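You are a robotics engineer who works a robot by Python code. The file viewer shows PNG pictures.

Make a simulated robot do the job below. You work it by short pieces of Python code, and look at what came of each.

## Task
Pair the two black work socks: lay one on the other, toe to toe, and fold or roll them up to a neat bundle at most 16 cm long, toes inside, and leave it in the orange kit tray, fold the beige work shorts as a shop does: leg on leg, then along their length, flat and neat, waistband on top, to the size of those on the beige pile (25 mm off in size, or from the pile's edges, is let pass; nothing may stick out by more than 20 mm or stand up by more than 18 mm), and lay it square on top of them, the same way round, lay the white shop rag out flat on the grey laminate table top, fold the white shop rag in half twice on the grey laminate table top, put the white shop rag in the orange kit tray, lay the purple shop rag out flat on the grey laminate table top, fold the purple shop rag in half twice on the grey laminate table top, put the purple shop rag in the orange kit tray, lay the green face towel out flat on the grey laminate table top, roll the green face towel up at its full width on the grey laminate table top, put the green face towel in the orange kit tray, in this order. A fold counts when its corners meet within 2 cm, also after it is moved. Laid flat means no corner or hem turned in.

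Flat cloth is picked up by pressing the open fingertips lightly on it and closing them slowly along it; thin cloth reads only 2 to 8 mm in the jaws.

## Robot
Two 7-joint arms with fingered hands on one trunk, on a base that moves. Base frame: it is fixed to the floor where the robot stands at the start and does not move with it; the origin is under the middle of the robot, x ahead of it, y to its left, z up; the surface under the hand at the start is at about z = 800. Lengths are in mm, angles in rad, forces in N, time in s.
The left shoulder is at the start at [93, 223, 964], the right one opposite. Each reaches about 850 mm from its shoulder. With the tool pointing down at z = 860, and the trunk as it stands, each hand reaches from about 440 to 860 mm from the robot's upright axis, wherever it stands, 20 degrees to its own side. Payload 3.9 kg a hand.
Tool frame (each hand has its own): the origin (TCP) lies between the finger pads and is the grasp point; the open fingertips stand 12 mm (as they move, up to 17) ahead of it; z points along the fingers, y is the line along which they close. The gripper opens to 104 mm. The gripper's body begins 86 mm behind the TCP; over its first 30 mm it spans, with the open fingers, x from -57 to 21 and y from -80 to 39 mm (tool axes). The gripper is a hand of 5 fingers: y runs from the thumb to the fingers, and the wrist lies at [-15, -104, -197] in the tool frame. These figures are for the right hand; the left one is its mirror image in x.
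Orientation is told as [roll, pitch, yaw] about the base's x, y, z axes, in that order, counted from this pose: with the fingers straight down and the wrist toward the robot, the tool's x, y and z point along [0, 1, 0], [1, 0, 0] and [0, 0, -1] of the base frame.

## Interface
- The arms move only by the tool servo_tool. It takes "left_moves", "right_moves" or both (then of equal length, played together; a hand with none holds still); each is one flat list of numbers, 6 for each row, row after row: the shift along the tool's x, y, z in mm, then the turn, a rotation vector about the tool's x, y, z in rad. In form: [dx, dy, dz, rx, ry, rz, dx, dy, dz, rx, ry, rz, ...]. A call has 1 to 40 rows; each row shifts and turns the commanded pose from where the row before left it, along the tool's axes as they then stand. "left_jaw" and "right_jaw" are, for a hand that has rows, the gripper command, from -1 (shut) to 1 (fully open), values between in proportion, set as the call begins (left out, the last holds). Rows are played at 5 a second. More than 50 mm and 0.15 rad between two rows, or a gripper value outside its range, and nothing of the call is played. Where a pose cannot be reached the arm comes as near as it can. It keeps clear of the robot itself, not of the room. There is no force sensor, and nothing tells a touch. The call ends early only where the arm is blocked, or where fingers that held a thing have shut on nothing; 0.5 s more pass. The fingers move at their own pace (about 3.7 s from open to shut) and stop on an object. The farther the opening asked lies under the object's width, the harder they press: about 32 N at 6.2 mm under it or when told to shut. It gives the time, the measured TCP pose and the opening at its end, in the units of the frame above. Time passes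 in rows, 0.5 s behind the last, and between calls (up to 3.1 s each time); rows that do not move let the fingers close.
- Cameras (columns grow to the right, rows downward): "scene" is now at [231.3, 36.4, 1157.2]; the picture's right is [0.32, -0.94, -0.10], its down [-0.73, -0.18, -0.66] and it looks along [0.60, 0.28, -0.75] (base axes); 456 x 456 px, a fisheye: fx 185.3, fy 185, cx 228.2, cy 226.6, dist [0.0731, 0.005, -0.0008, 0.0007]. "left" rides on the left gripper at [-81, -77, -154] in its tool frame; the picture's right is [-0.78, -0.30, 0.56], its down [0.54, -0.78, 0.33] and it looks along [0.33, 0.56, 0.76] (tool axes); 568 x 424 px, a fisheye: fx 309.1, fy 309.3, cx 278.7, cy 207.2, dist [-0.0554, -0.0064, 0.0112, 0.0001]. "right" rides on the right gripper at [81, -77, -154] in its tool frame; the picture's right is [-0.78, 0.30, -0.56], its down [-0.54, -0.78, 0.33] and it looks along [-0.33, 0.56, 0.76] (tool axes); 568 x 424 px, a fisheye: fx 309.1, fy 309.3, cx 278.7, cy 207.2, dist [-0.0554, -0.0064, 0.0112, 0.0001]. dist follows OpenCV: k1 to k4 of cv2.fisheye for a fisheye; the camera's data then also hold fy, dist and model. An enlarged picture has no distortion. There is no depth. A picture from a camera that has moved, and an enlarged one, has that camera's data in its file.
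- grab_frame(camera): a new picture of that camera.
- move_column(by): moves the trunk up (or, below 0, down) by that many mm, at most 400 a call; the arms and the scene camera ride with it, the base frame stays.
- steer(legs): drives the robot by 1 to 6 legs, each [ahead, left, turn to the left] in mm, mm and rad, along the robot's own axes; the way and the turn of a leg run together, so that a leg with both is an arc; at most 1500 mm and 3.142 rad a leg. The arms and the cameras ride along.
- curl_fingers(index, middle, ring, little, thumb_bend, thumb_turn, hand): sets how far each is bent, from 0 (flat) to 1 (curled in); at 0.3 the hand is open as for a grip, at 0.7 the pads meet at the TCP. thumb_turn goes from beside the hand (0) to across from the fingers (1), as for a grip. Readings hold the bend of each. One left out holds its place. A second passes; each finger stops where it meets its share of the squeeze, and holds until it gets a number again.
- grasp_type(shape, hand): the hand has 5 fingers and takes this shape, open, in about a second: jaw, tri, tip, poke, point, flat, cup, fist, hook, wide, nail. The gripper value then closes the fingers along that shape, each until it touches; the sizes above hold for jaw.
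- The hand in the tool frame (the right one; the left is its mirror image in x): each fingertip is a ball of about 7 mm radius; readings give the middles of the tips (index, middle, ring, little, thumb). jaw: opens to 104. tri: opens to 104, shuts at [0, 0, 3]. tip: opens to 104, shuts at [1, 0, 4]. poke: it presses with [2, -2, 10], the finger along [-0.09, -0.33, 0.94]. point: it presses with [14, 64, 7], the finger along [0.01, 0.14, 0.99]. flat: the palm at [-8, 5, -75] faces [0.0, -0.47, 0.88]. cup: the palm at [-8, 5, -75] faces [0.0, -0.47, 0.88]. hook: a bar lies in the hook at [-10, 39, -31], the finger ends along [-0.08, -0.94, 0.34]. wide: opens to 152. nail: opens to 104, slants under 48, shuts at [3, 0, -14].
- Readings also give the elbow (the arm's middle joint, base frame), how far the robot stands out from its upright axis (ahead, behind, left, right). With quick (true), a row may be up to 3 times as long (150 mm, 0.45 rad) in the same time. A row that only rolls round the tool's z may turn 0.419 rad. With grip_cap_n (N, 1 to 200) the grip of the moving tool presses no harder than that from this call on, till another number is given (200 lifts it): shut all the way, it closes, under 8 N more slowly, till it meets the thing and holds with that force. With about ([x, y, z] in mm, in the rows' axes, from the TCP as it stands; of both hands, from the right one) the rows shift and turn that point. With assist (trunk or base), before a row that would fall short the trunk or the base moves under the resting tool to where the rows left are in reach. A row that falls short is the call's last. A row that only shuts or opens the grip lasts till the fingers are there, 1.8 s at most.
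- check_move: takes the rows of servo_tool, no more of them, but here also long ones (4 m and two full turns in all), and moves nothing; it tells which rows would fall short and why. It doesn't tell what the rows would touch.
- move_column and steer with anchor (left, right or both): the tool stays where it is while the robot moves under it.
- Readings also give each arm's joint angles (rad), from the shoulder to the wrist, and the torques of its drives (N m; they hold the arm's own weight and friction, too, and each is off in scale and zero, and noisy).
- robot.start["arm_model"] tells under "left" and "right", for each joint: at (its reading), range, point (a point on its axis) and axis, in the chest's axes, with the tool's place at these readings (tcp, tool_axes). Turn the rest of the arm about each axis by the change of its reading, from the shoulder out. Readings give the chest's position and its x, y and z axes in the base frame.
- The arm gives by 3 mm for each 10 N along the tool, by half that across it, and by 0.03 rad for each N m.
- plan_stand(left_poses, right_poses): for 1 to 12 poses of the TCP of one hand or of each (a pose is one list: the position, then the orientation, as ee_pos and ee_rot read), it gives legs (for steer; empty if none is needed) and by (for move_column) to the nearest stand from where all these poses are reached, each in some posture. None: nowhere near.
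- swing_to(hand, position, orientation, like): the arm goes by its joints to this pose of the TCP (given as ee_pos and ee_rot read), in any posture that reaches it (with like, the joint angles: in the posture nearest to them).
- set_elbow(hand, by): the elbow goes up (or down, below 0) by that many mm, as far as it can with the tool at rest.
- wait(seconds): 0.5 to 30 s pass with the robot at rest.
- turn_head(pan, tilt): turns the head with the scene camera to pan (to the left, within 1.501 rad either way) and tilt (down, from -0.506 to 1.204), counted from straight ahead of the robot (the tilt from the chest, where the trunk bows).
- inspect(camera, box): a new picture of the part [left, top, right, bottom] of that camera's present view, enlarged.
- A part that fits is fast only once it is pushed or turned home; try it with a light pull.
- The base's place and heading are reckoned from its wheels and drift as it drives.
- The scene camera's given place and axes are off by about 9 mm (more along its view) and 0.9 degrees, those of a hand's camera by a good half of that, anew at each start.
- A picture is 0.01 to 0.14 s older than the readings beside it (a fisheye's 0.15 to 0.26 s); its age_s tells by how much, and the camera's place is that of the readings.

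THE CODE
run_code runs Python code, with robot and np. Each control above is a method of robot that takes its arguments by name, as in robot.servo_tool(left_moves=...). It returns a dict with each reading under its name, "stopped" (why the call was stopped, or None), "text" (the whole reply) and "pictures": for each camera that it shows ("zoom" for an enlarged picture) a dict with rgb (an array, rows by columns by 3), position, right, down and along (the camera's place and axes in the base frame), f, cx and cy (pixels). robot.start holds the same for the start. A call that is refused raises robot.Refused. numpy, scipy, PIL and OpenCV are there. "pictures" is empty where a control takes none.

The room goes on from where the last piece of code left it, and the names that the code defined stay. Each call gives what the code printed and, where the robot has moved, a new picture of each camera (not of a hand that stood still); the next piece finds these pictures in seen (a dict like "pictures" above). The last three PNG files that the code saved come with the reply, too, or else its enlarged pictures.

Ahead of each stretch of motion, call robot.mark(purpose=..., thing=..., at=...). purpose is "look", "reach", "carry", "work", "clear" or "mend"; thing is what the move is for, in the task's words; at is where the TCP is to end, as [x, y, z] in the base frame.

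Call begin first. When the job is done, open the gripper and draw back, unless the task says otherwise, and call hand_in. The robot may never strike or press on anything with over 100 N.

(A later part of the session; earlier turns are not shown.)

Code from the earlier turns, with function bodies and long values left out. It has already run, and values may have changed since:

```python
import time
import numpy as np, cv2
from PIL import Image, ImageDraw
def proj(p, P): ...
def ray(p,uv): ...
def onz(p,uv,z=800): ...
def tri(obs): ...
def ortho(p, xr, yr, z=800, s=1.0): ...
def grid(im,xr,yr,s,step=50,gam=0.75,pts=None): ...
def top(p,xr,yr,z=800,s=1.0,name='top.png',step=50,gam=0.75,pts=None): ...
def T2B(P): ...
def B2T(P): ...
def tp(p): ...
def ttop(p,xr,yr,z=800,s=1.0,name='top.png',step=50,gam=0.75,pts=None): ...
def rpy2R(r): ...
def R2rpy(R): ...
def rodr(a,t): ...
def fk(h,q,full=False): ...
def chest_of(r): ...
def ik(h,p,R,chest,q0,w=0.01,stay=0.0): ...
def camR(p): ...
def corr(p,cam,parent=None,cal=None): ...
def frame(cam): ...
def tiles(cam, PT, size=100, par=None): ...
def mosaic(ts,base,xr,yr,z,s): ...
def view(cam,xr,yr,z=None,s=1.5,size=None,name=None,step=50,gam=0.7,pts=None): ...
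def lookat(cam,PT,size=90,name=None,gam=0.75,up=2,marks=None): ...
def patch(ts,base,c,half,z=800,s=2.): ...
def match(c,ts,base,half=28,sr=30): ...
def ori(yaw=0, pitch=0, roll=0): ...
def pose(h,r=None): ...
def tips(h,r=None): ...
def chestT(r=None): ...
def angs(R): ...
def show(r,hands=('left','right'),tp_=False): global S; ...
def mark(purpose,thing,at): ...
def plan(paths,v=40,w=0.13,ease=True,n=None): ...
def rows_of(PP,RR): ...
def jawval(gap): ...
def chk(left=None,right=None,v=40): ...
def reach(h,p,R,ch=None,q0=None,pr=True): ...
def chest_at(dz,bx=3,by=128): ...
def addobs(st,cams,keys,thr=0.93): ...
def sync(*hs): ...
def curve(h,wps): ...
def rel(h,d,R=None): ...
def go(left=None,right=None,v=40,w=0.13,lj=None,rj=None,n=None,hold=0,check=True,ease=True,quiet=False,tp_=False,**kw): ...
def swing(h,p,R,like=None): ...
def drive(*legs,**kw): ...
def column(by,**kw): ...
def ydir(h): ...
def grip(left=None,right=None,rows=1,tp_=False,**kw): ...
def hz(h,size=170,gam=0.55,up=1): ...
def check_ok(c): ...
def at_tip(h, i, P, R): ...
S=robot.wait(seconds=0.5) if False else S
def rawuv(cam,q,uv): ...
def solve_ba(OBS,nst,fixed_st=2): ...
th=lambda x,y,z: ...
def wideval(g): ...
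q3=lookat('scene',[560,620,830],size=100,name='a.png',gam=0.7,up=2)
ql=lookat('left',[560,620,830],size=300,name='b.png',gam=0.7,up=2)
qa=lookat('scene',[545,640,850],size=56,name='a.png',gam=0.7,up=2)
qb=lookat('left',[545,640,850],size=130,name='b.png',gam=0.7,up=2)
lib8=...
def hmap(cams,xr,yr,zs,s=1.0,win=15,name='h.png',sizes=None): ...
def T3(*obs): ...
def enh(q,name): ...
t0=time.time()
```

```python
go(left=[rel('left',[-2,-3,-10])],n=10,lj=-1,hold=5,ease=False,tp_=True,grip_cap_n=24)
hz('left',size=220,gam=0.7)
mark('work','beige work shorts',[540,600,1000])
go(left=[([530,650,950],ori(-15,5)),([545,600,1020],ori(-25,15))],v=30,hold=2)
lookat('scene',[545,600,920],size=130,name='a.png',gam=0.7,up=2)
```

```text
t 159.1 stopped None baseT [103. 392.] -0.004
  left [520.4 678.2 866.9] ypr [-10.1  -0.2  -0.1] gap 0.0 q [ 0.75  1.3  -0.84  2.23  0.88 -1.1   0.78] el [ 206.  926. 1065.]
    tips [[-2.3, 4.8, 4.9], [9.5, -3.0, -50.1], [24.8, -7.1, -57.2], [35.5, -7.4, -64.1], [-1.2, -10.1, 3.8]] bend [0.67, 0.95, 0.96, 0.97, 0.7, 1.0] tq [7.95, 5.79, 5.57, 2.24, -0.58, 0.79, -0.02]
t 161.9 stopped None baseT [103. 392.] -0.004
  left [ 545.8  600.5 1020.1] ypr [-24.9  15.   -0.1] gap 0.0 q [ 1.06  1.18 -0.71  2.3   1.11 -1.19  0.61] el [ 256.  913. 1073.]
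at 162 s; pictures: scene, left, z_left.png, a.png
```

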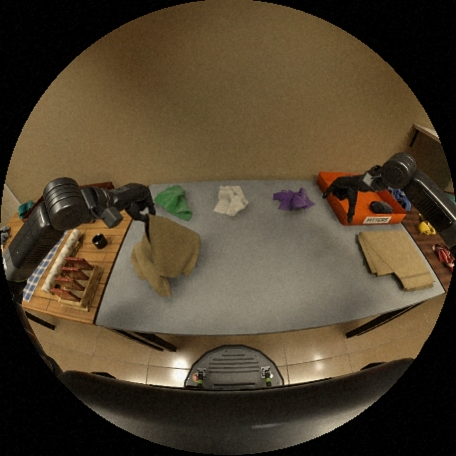

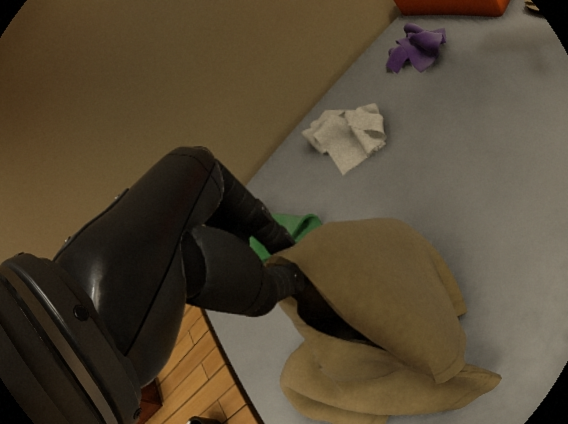

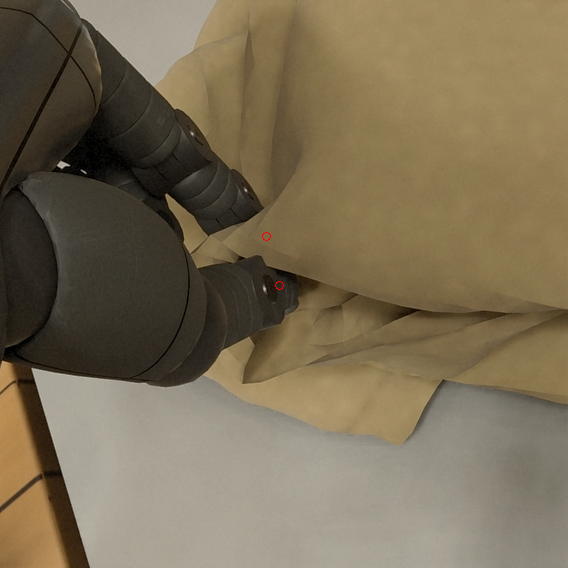

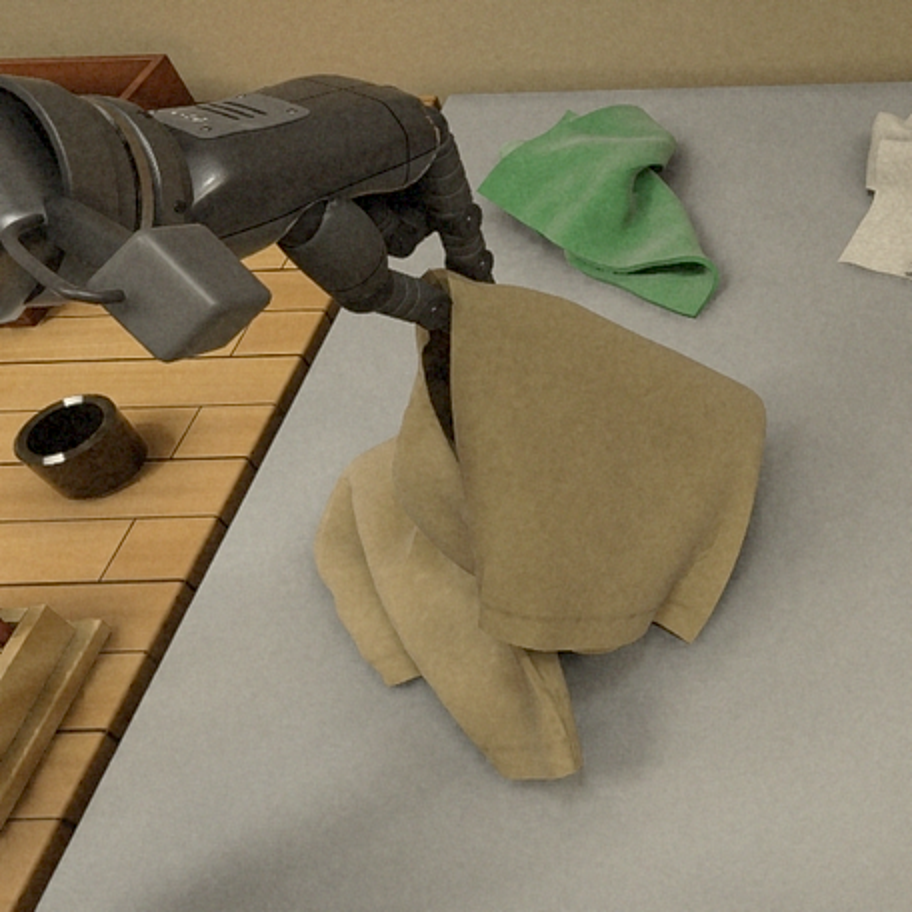

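```python
mark('work','beige work shorts',[590,430,1190])
go(left=[([565,530,1130],ori(-35,25)),([590,430,1190],ori(-45,30))],v=35,hold=4)
lookat('scene',[590,430,1020],size=170,name='a.png',gam=0.7,up=2)
lookat('right',[590,430,1020],size=300,name='b.png',gam=0.7,up=1)
```

```text
t 165.4 stopped None baseT [103. 392.] -0.004
  left [ 590.2  430.2 1190. ] ypr [-45.   29.9   0.1] gap 0.0 q [ 1.48  0.61 -0.74  1.98  1.18 -1.26  0.46] el [ 406.  792. 1106.]
at 166 s; pictures: scene, left, a.png, b.png
```

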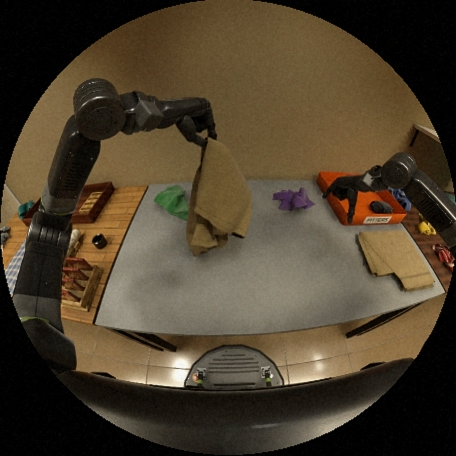

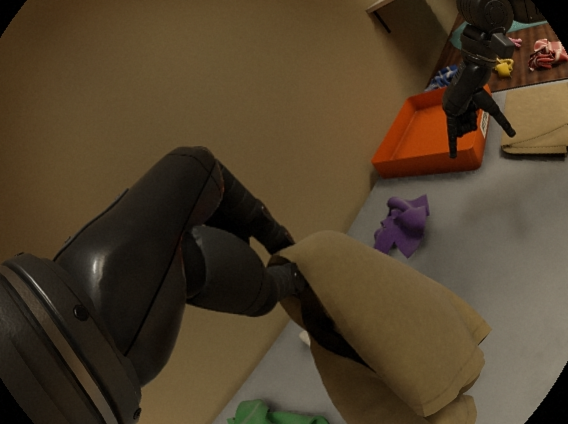

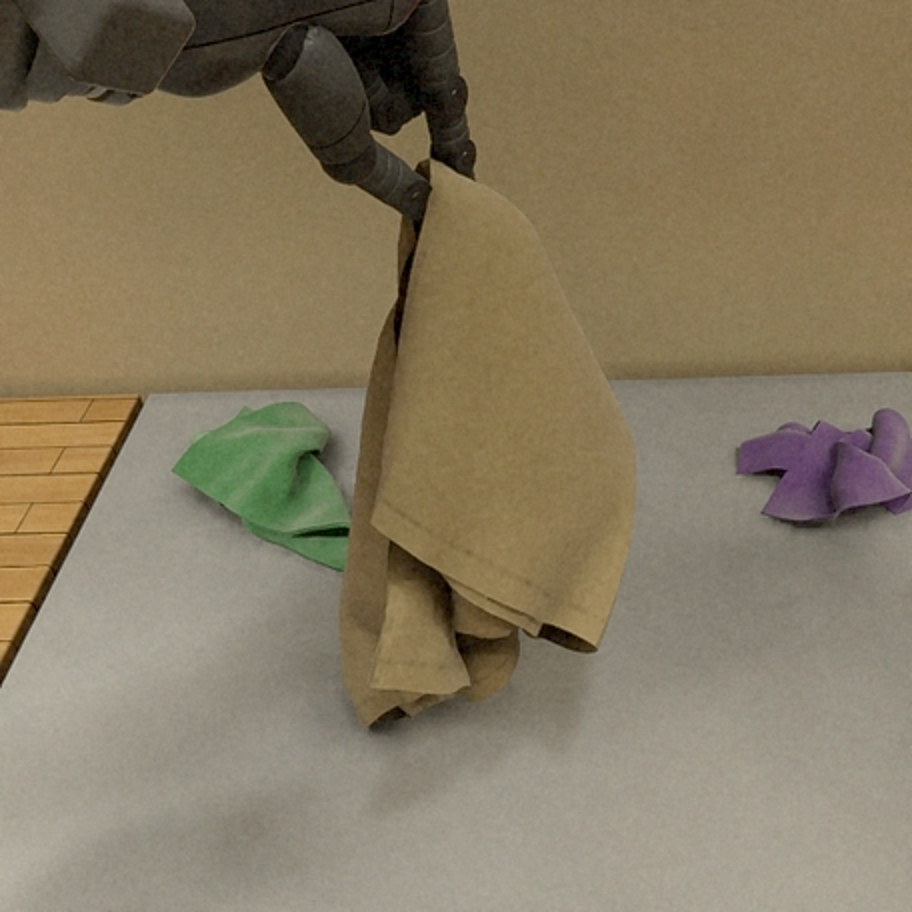

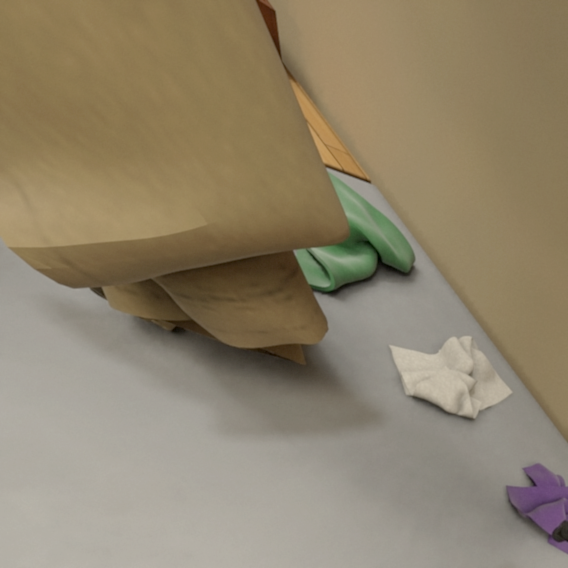

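```python
qa=lookat('scene',[575,430,880],size=80,name='a.png',gam=0.7,up=2); enh(qa,'a.png')
qr=tp(corr(frame('right'),'right')); Image.fromarray(qr['rgb']).resize((1136,848),Image.BICUBIC).save('b.png')
qb=lookat('left',[575,430,900],size=240,name='c.png',gam=0.7,up=2); enh(qb,'c.png')
```

```text
at 170 s; pictures: a.png, b.png, c.png
```

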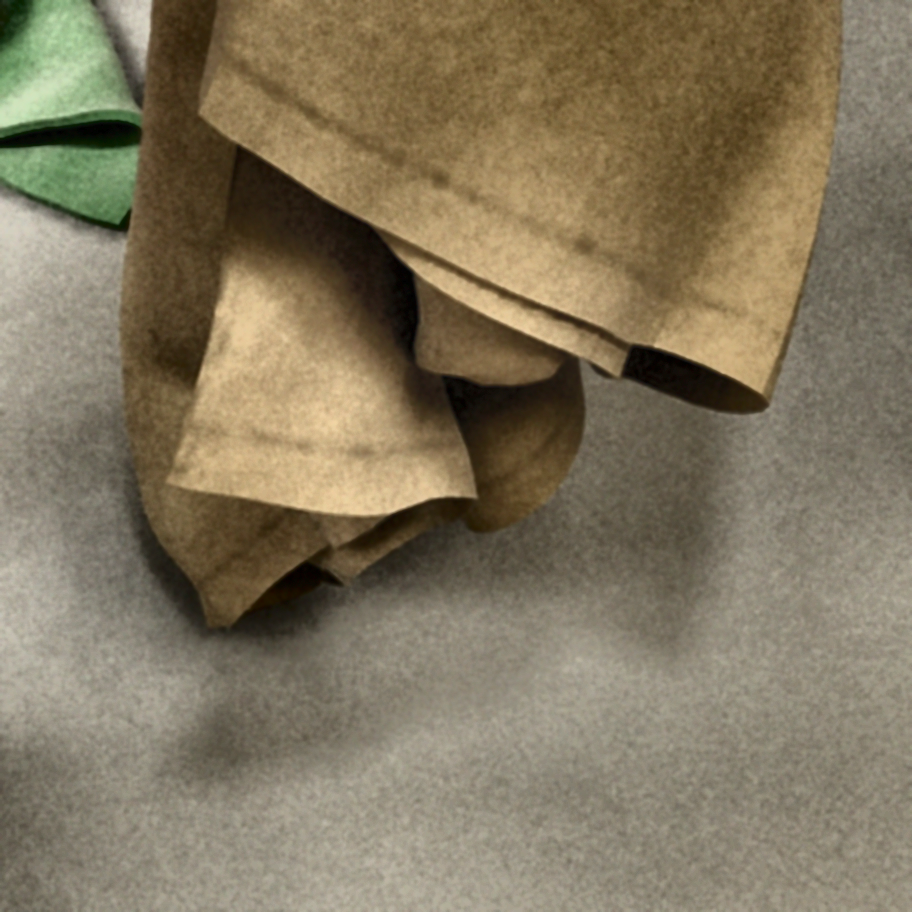

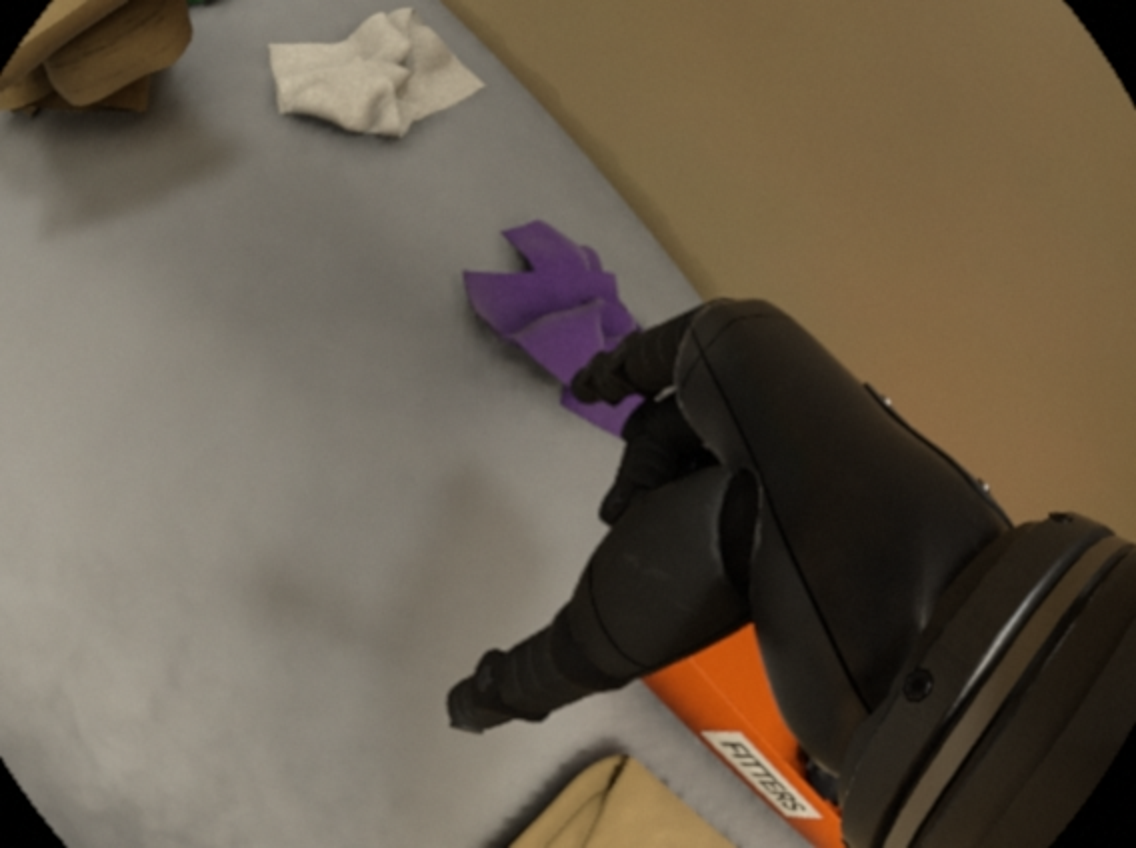

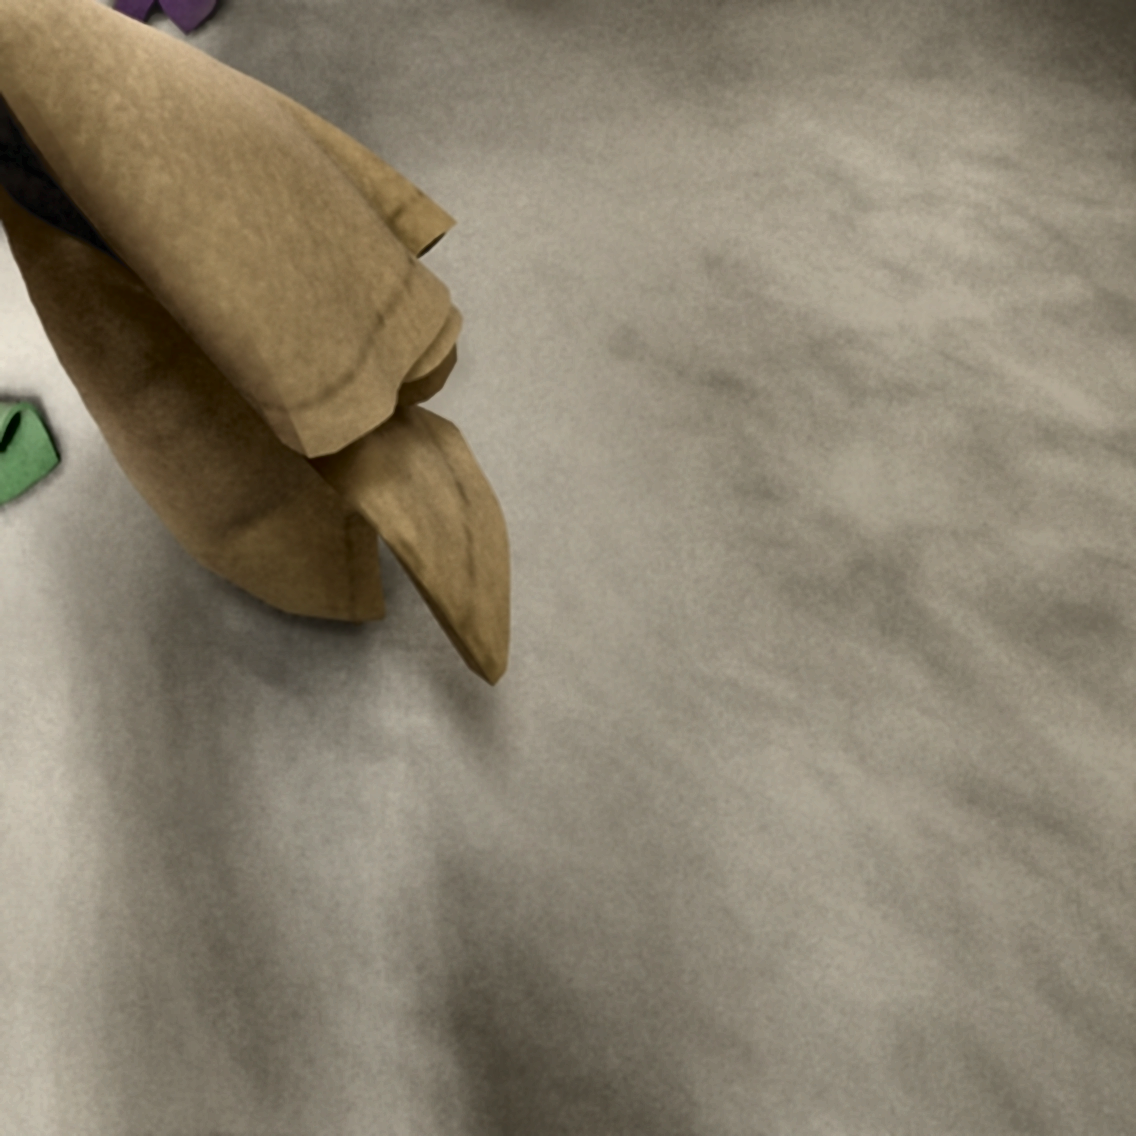

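```python
print('A left fold');T3((qa,(200,112)),(qb,(310,457)))
print('A right corner');T3((qa,(770,405)),(qb,(455,222)))
print('B corner');T3((qa,(168,485)),(qb,(493,685)))
print('C corner');T3((qa,(215,628)),(qb,(385,617)))
print('A2');T3((qa,(622,376)),(qb,(460,318))); T3((qa,(630,346)),(qb,(447,292)))
z=robot.inspect(camera='right',box=[0,0,160,120])['pictures']['zoom']; qc=tp(corr(z,'right',frame('right'))); print(z['f'],z['rgb'].shape)
Image.fromarray((255*(z['rgb']/255)**.6).astype(np.uint8)).save('c.png')
qd=lookat('scene',[560,380,960],size=50,name='a.png',gam=0.7,up=2); enh(qd,'a.png')
qe=lookat('left',[540,400,940],size=100,name='b.png',gam=0.7,up=2); enh(qe,'b.png')
```

```text
A left fold
[ 512.8  471.5 1065. ] [0.4 0.4]
A right corner
[524.7 351.4 955.9] [0.5 0.5]
B corner
[489.3 490.  975.5] [1.1 1.1]
C corner
[550.6 504.4 829.4] [1.3 1.3]
A2
[513.1 391.7 978.1] [5.1 5.1]
[515.3 388.4 986.9] [3.5 3.5]
309.6 (568, 568, 3)
at 170 s; pictures: c.png, a.png, b.png
```

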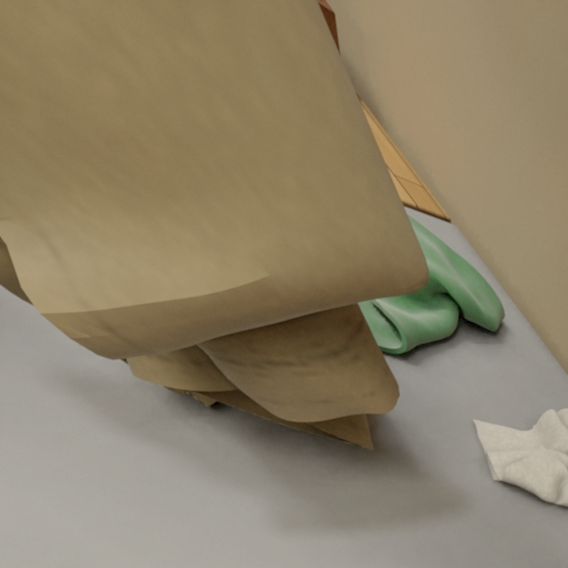

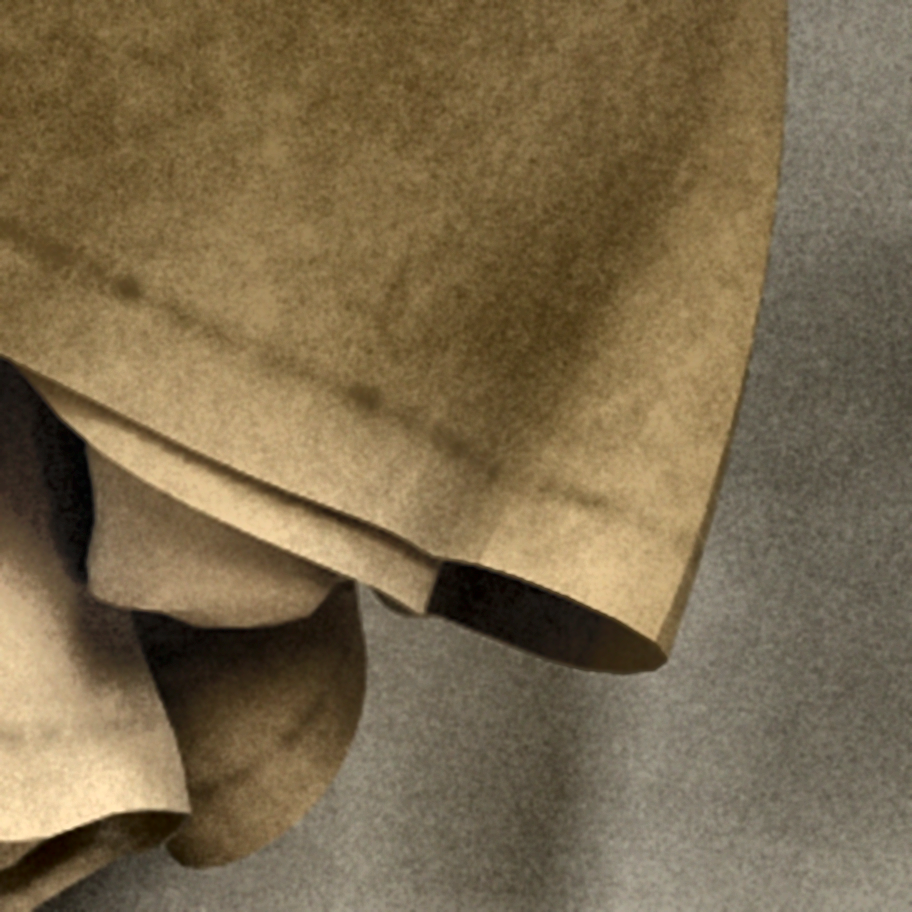

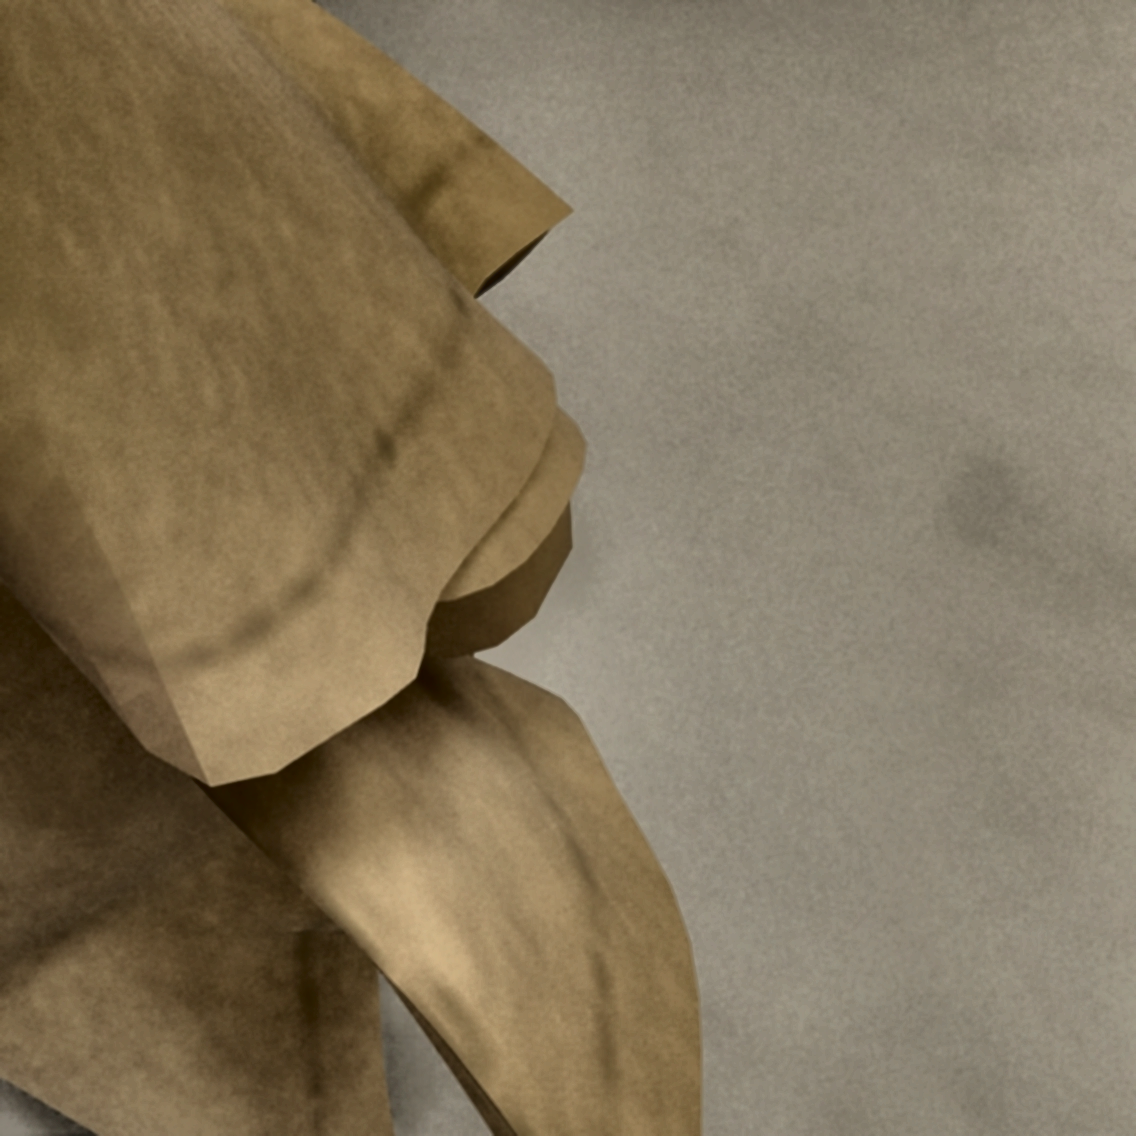

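```python
reach('right',[650,230,900],ori(90,35)); reach('left',[560,430,1250],ori(-70,30))
mark('reach','beige work shorts',[640,230,910])
go(left=[([560,430,1250],ori(-75,30))],right=[([640,215,915],ori(90,35))],rj=jawval(60),hold=8)
qa=lookat('scene',[575,430,1000],size=140,name='a.png',gam=0.7,up=2); enh(qa,'a.png')
qb=lookat('right',[580,430,960],size=280,name='b.png',gam=0.7,up=2); enh(qb,'b.png')
```

```text
right [650 230 900] [90. 35.  0.] q [ 0.98  0.54 -0.57  1.04  2.01 -1.49 -1.38] err 0.0 0.0 el [365.   5. 970.]
left [ 560  430 1250] [-70.  30.   0.] q [ 1.65  0.65 -0.78  1.71  1.81 -1.19 -0.07] err 0.0 0.0 el [ 402.  797. 1153.]
t 174.3 stopped None baseT [103. 392.] -0.004
  left [ 560.   431.1 1249.9] ypr [-74.8  29.7  -0.1] gap 0.0 q [ 1.56  0.52 -0.6   1.65  1.76 -1.35 -0.13] el [ 421.  768. 1128.]
  right [640.6 213.4 914.5] ypr [89.8 34.9  0.3] gap 58.9 q [ 1.12  0.73 -0.97  1.1   2.37 -1.35 -1.47] el [ 355.  -39. 1019.]
at 175 s; pictures: scene, right, left, a.png, b.png
```

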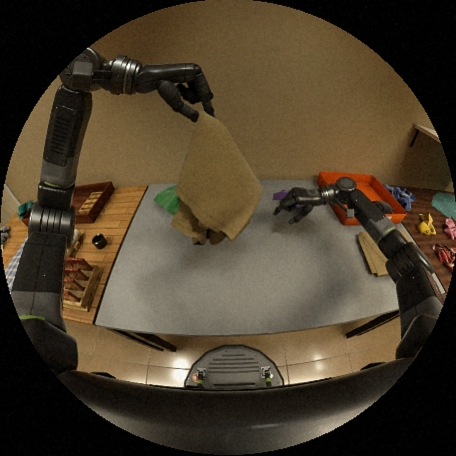

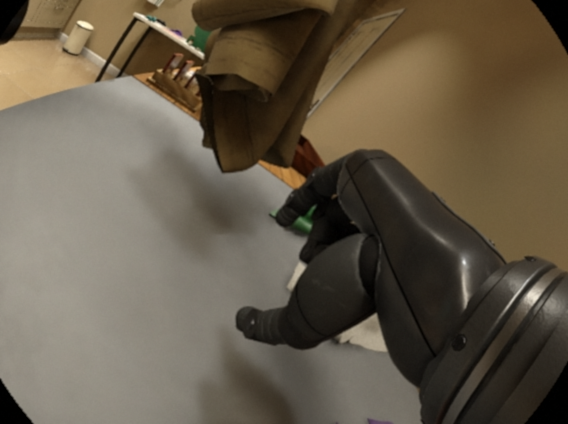

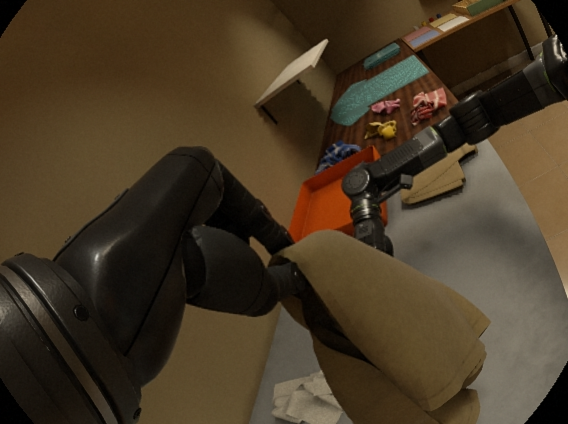

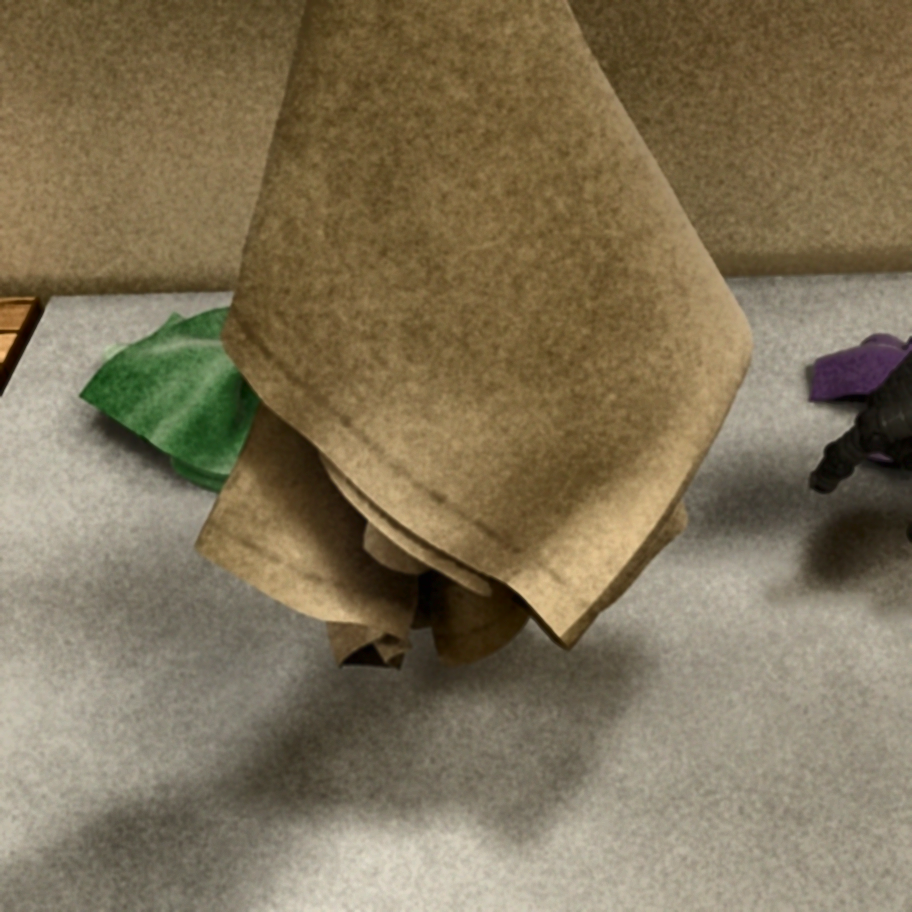

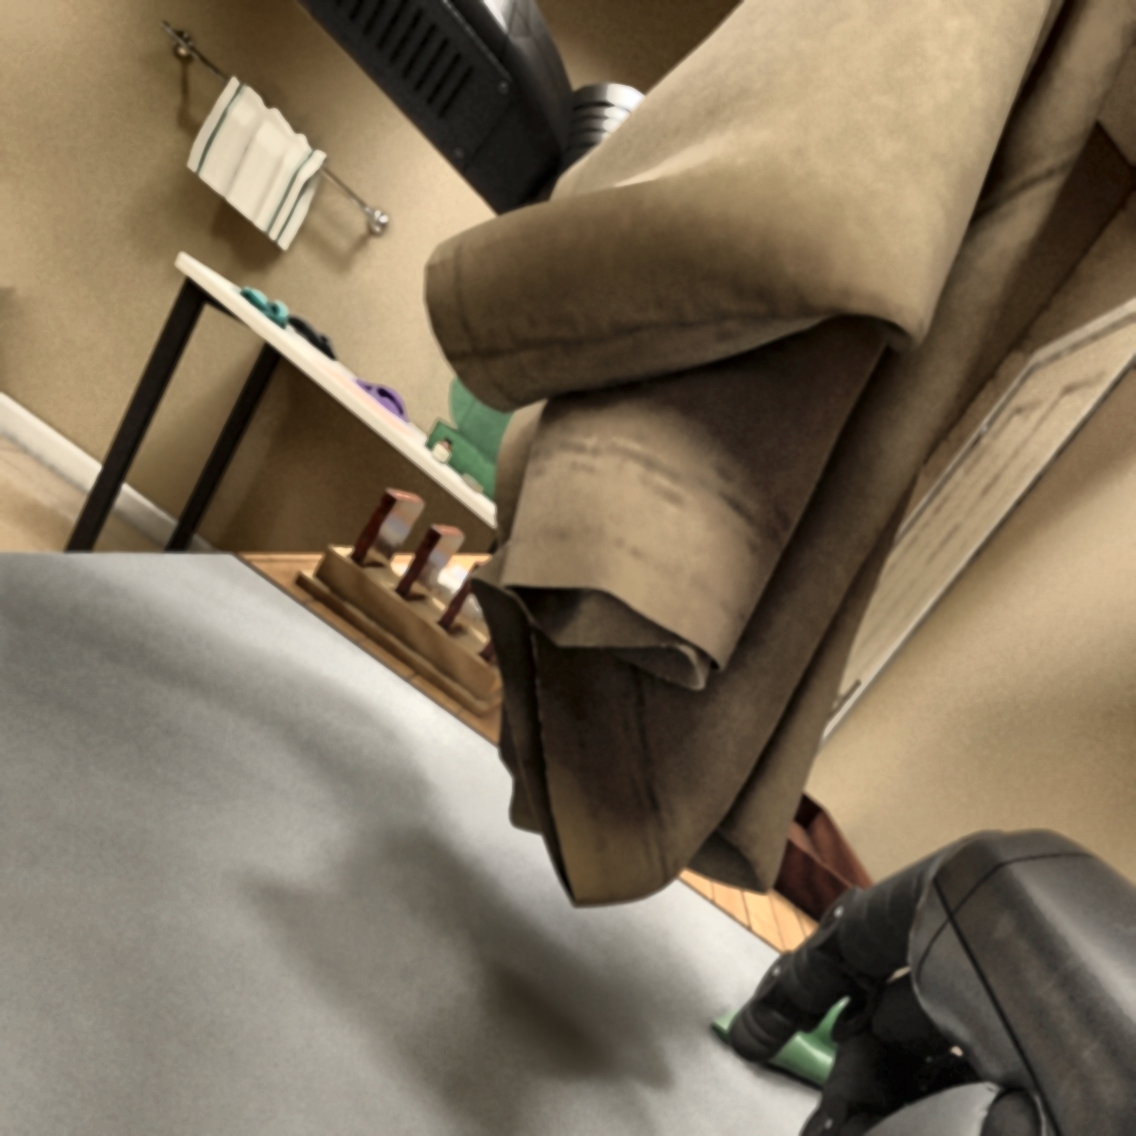

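```python
def moved(q,p0,R0_,p1,R1):
    D=R1@R0_.T; o=dict(q); o['position']=p1+D@(np.asarray(q['position'])-p0)
    for k in('right','down','along'): o[k]=D@np.asarray(q[k])
    return o
qc2=moved(qc,np.array([590.2,430.2,1190.]),ori(-45,29.9),*pose('left'))
W2=T3((qb,(575,905)),(qc2,(373,447))); W1=T3((qb,(720,670)),(qc2,(398,400))); T3((qb,(700,688)),(qc2,(390,412)))
print(proj(qa,W2),proj(qa,W1))
qb2=lookat('right',(W1+W2)/2,size=120,name='b.png',gam=0.7,up=2); enh(qb2,'b.png')
qa2=lookat('scene',(W1+W2)/2,size=76,name='a.png',gam=0.7,up=2,marks=[W1,W2])
```

```text
[607.3 382.9 885.8] [1.5 1.5]
[588.1 342.3 982. ] [7.2 7.2]
[585.4 346.6 972.5] [9.3 9.3]
[575.2  590.24] [663.74 483.39]
at 175 s; pictures: b.png, a.png
```

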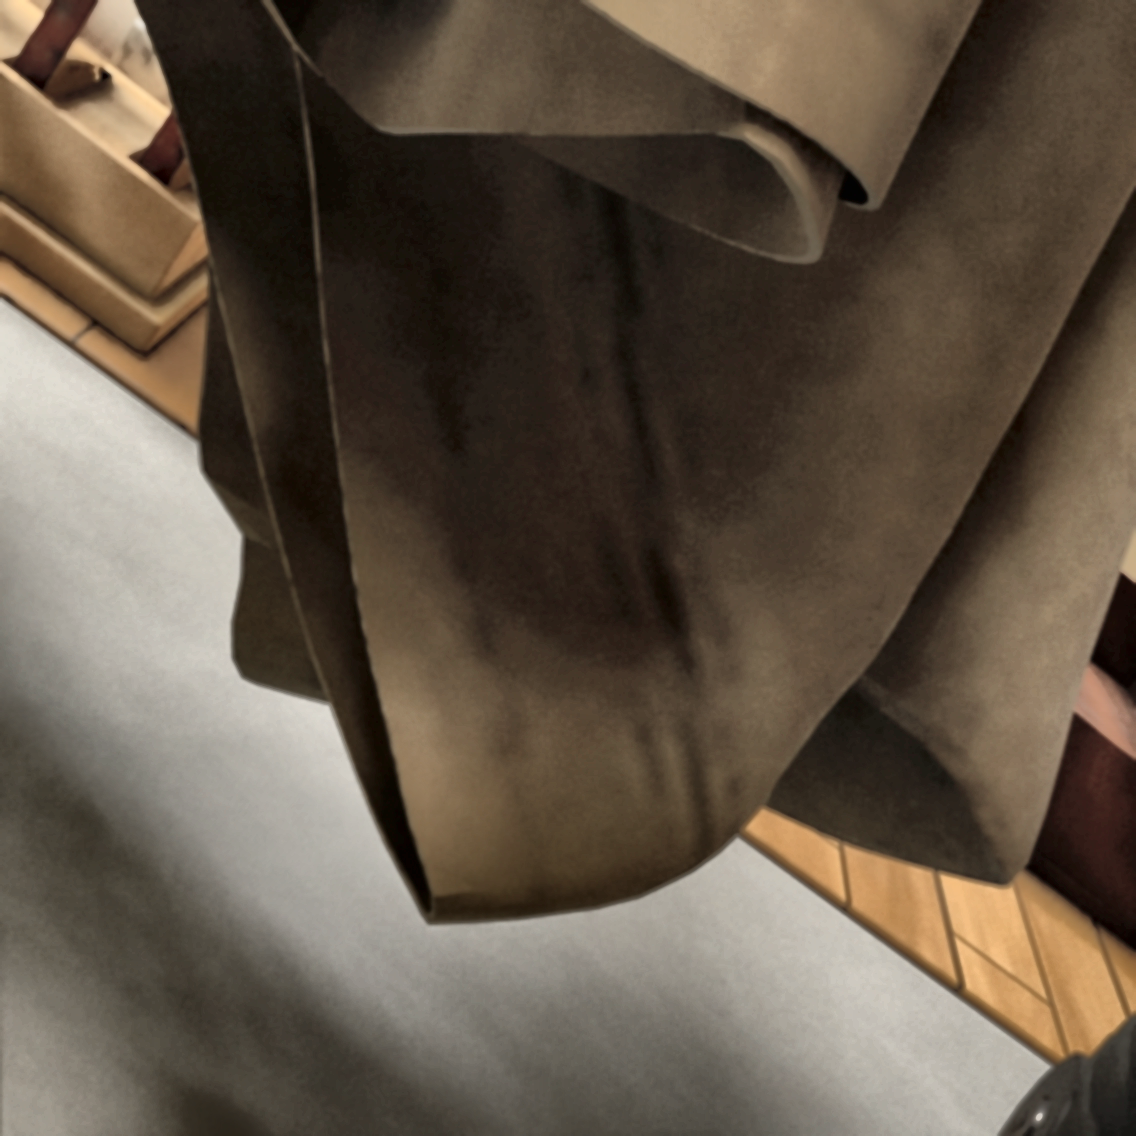

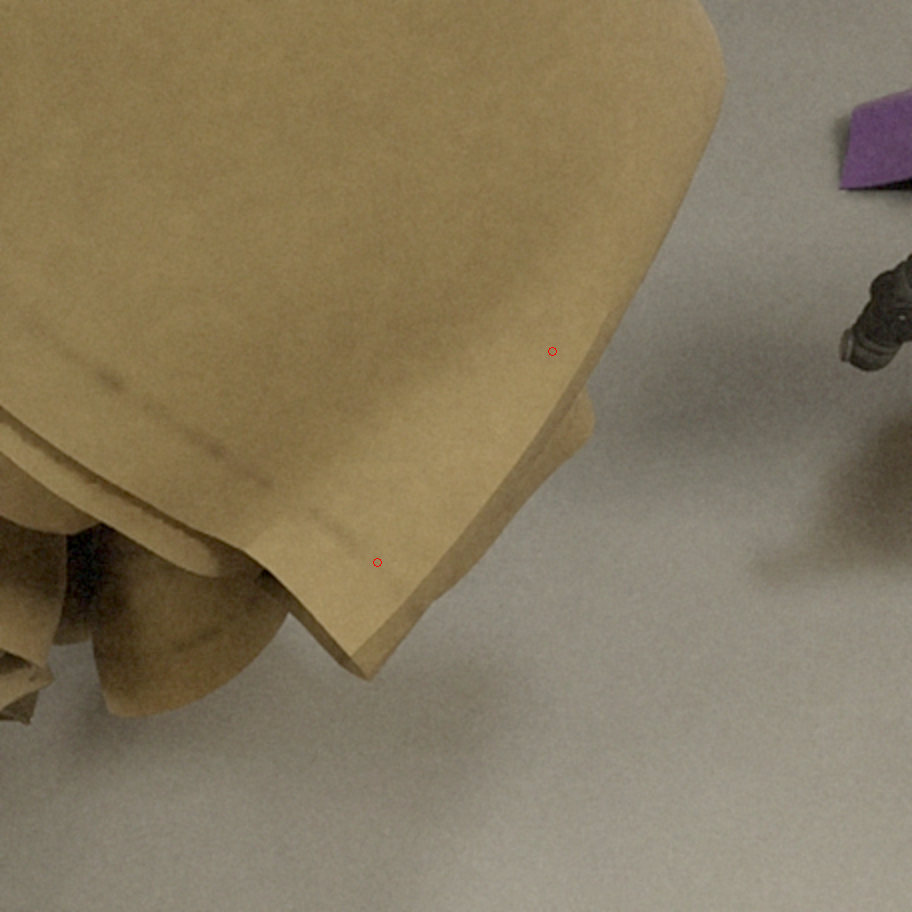

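```python
print(qb2['position'],qc2['position'])
def along_ray(q,uv,ds): return [np.asarray(q['position'])+d*ray(q,uv) for d in ds]
I=Image.fromarray((255*(qc2['rgb']/255)**.6).astype(np.uint8)).resize((1136,1136),Image.BICUBIC); D=ImageDraw.Draw(I)
for uv,col in(((430,915),'red'),((705,852),'cyan'),((345,500),'yellow'),((300,60),'lime'),((870,670),'magenta'),((875,205),'white')):
    for d in range(260,400,10):
        X=along_ray(qb2,uv,[d])[0]; u,v=proj(qc2,X)*2; D.ellipse([u-2,v-2,u+2,v+2],fill=col)
        if d%20==0: D.text((u+3,v-3),str(d),fill=col)
I.crop((400,600,900,1000)).resize((1250,1000),Image.BICUBIC).save('a.png'); print(np.linalg.norm(W2-qb2['position']))
```

```text
[ 562.23   60.3  1000.21] [ 323.62  195.8  1206.88]
345.24590952043036
at 175 s; pictures: a.png
```

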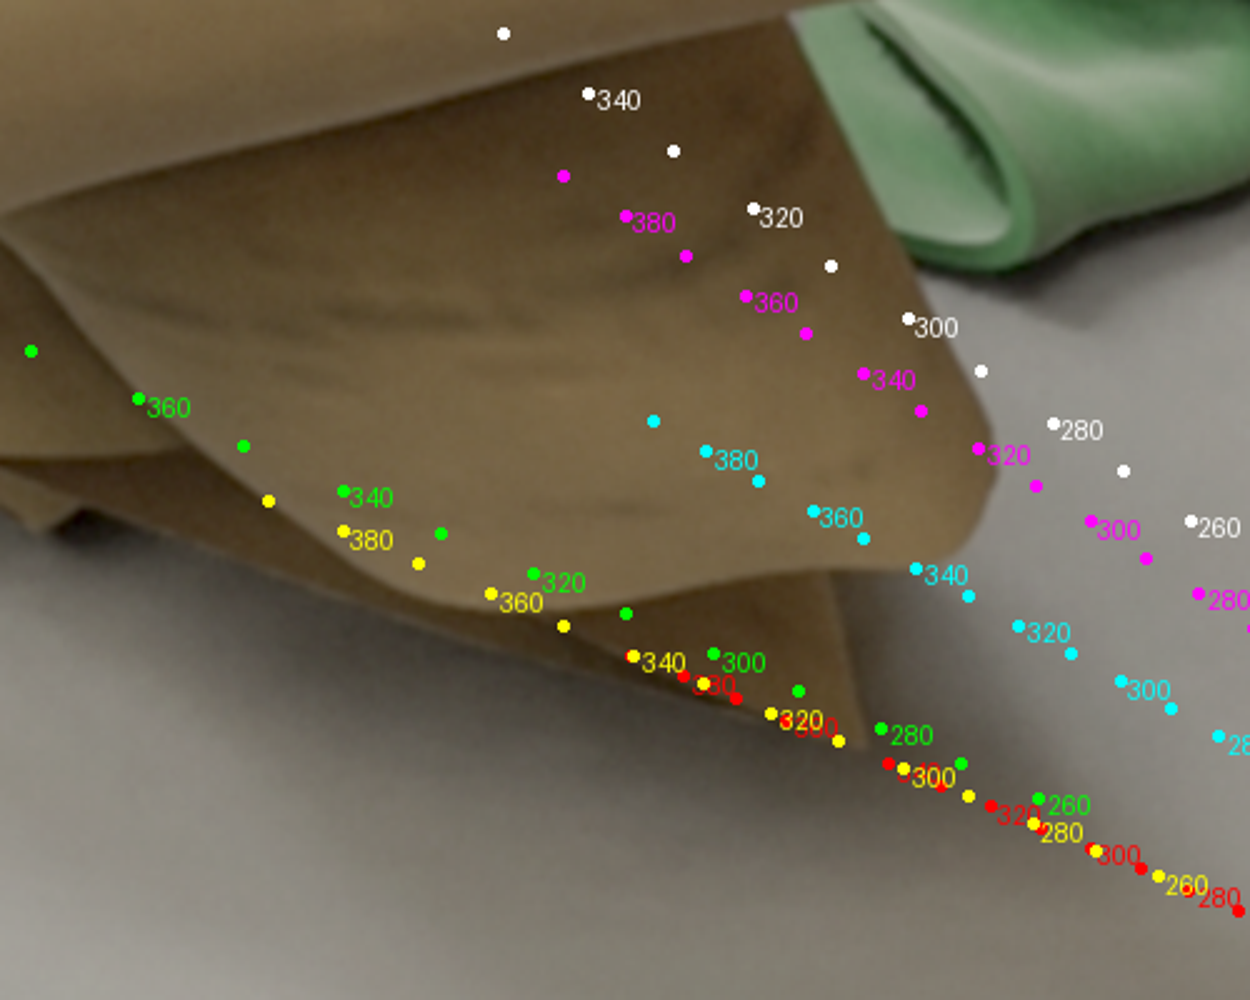

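```python
o=np.asarray(qb2['position']); W2=o+345*ray(qb2,(430,915))
for ds in(350,360,370):
    Sp=o+ds*ray(qb2,(705,852)); e1=(Sp-W2); r_=ray(qb2,(345,500)); d=(W2-o)@e1/(r_@e1); L=o+d*r_; e2=L-W2
    n=np.cross(e1,e2); n/=np.linalg.norm(n); print(ds,'side',e1.round(),np.linalg.norm(e1).round(),'lip',e2.round(),round(d),'n',n, 'lip px in old view',proj(qc2,L))
print(W2,[ (o+d*ray(qb2,(875,205))).round() for d in(285,295)], (o+550*0+440*ray(qb2,(1010,882))).round())
```

```text
350 side [24.  9. 25.] 36.0 lip [-37.  -8.  39.] 323 n [ 0.28 -0.96  0.07] lip px in old view [349.95 440.81]
360 side [26. 19. 23.] 39.0 lip [-37.  10.  34.] 342 n [ 0.2  -0.86  0.47] lip px in old view [323.73 429.74]
370 side [28. 28. 20.] 45.0 lip [-37.  13.  34.] 345 n [ 0.3  -0.74  0.61] lip px in old view [319.86 428.1 ]
[606.17 382.44 884.82] [array([594., 343., 988.]), array([595., 353., 987.])] [690. 472. 914.]
at 175 s; pictures: none, as the robot has not moved
```

```python
def axes(y,z):
    z=np.array(z,float); z/=np.linalg.norm(z); y=np.array(y,float); y-=z*(y@z); y/=np.linalg.norm(y); return np.array([np.cross(y,z),y,z]).T
pl,Rl=pose('left'); pn=np.array([520,440,1300.]); Rn=ori(-138,29.7); Dm=Rn@Rl.T
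W2n=pn+Dm@(W2-pl); nn=Dm@np.array([.2,-.86,.47]); print(W2n,nn)
reach('left',pn,Rn,q0=S['left_joint angles'])
hd=np.radians(35); Rg=axes([np.cos(hd),np.sin(hd),0],[-np.sin(hd),np.cos(hd),0.0])
G=W2n+Dm@np.array([-.04,.47,.88])*24
reach('right',G,Rg,q0=S['right_joint angles']); reach('right',G-Rg[:,2]*90,Rg,q0=S['right_joint angles'])
c=chk(left=[(pn,Rn)],right=[(G-Rg[:,2]*110,Rg)]); print(c['text'][:200])
```

```text
[497.78 376.3  935.  ] [-0.68 -0.57  0.47]
left [ 520.  440. 1300.] [-138.   30.    0.] q [ 2.    0.26 -1.2   0.78  2.83 -1.98 -1.12] err 9.6 0.03 el [ 431.  678. 1254.]
right [507. 382. 956.] [35. -0. 90.] q [ 0.46  0.38 -0.38  1.69  1.92 -1.15  0.37] err 0.0 0.0 el [265.  52. 857.]
right [559. 309. 956.] [35. -0. 90.] q [ 0.58  0.42 -0.28  1.43  2.02 -1.35  0.27] err 0.0 0.0 el [294.  39. 880.]
every row is in reach
left fingertips at the last pose, as now bent (base frame): [[333.0, 587.0, 1298.0], [361.0, 615.0, 1350.0], [378.0, 613.0, 1355.0], [390.0, 609.0, 1358.0], [340.0, 598.0, 1291.0
at 175 s; pictures: scene
```

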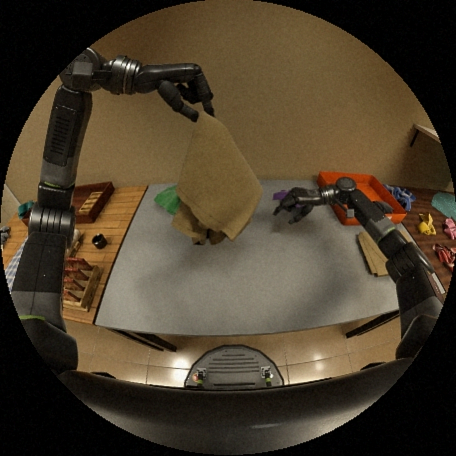

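```python
pn=np.array([520,440,1330.]); Rn=ori(-128,28); Dm=Rn@Rl.T
W2n=pn+Dm@(W2-pl); nn=Dm@np.array([.2,-.86,.47]); print(W2n,nn)
hd=np.radians(42); Rg=axes([np.cos(hd),np.sin(hd),0],[-np.sin(hd),np.cos(hd),-0.2])
G=W2n+Dm@np.array([-.04,.47,.88])*22
mark('reach','beige work shorts',G)
go(left=[(pn,Rn)],right=[(G-Rg[:,2]*110,Rg)],rj=jawval(70),hold=8,w=0.1)
qa=lookat('scene',W2n,size=100,name='a.png',gam=0.7,up=2,marks=[W2n])
qb=lookat('right',W2n,size=200,name='b.png',gam=0.6,up=2,marks=[W2n])
```

```text
[515.86 381.96 963.4 ] [-0.58 -0.69  0.44]
t 179.8 stopped None baseT [103. 392.] -0.004
  left [ 520.9  440.7 1330. ] ypr [-127.9   28.    -0. ] gap 0.0 q [ 1.98  0.19 -0.82  0.7   2.48 -2.   -0.9 ] el [ 434.  663. 1254.]
  right [ 595.9  307.1 1004.1] ypr [42.  -0.2 78.6] gap 69.8 q [ 1.13  0.67 -0.99  1.26  2.48 -1.23  0.04] el [ 367.  -22. 1013.]
at 181 s; pictures: scene, right, left, a.png, b.png
```

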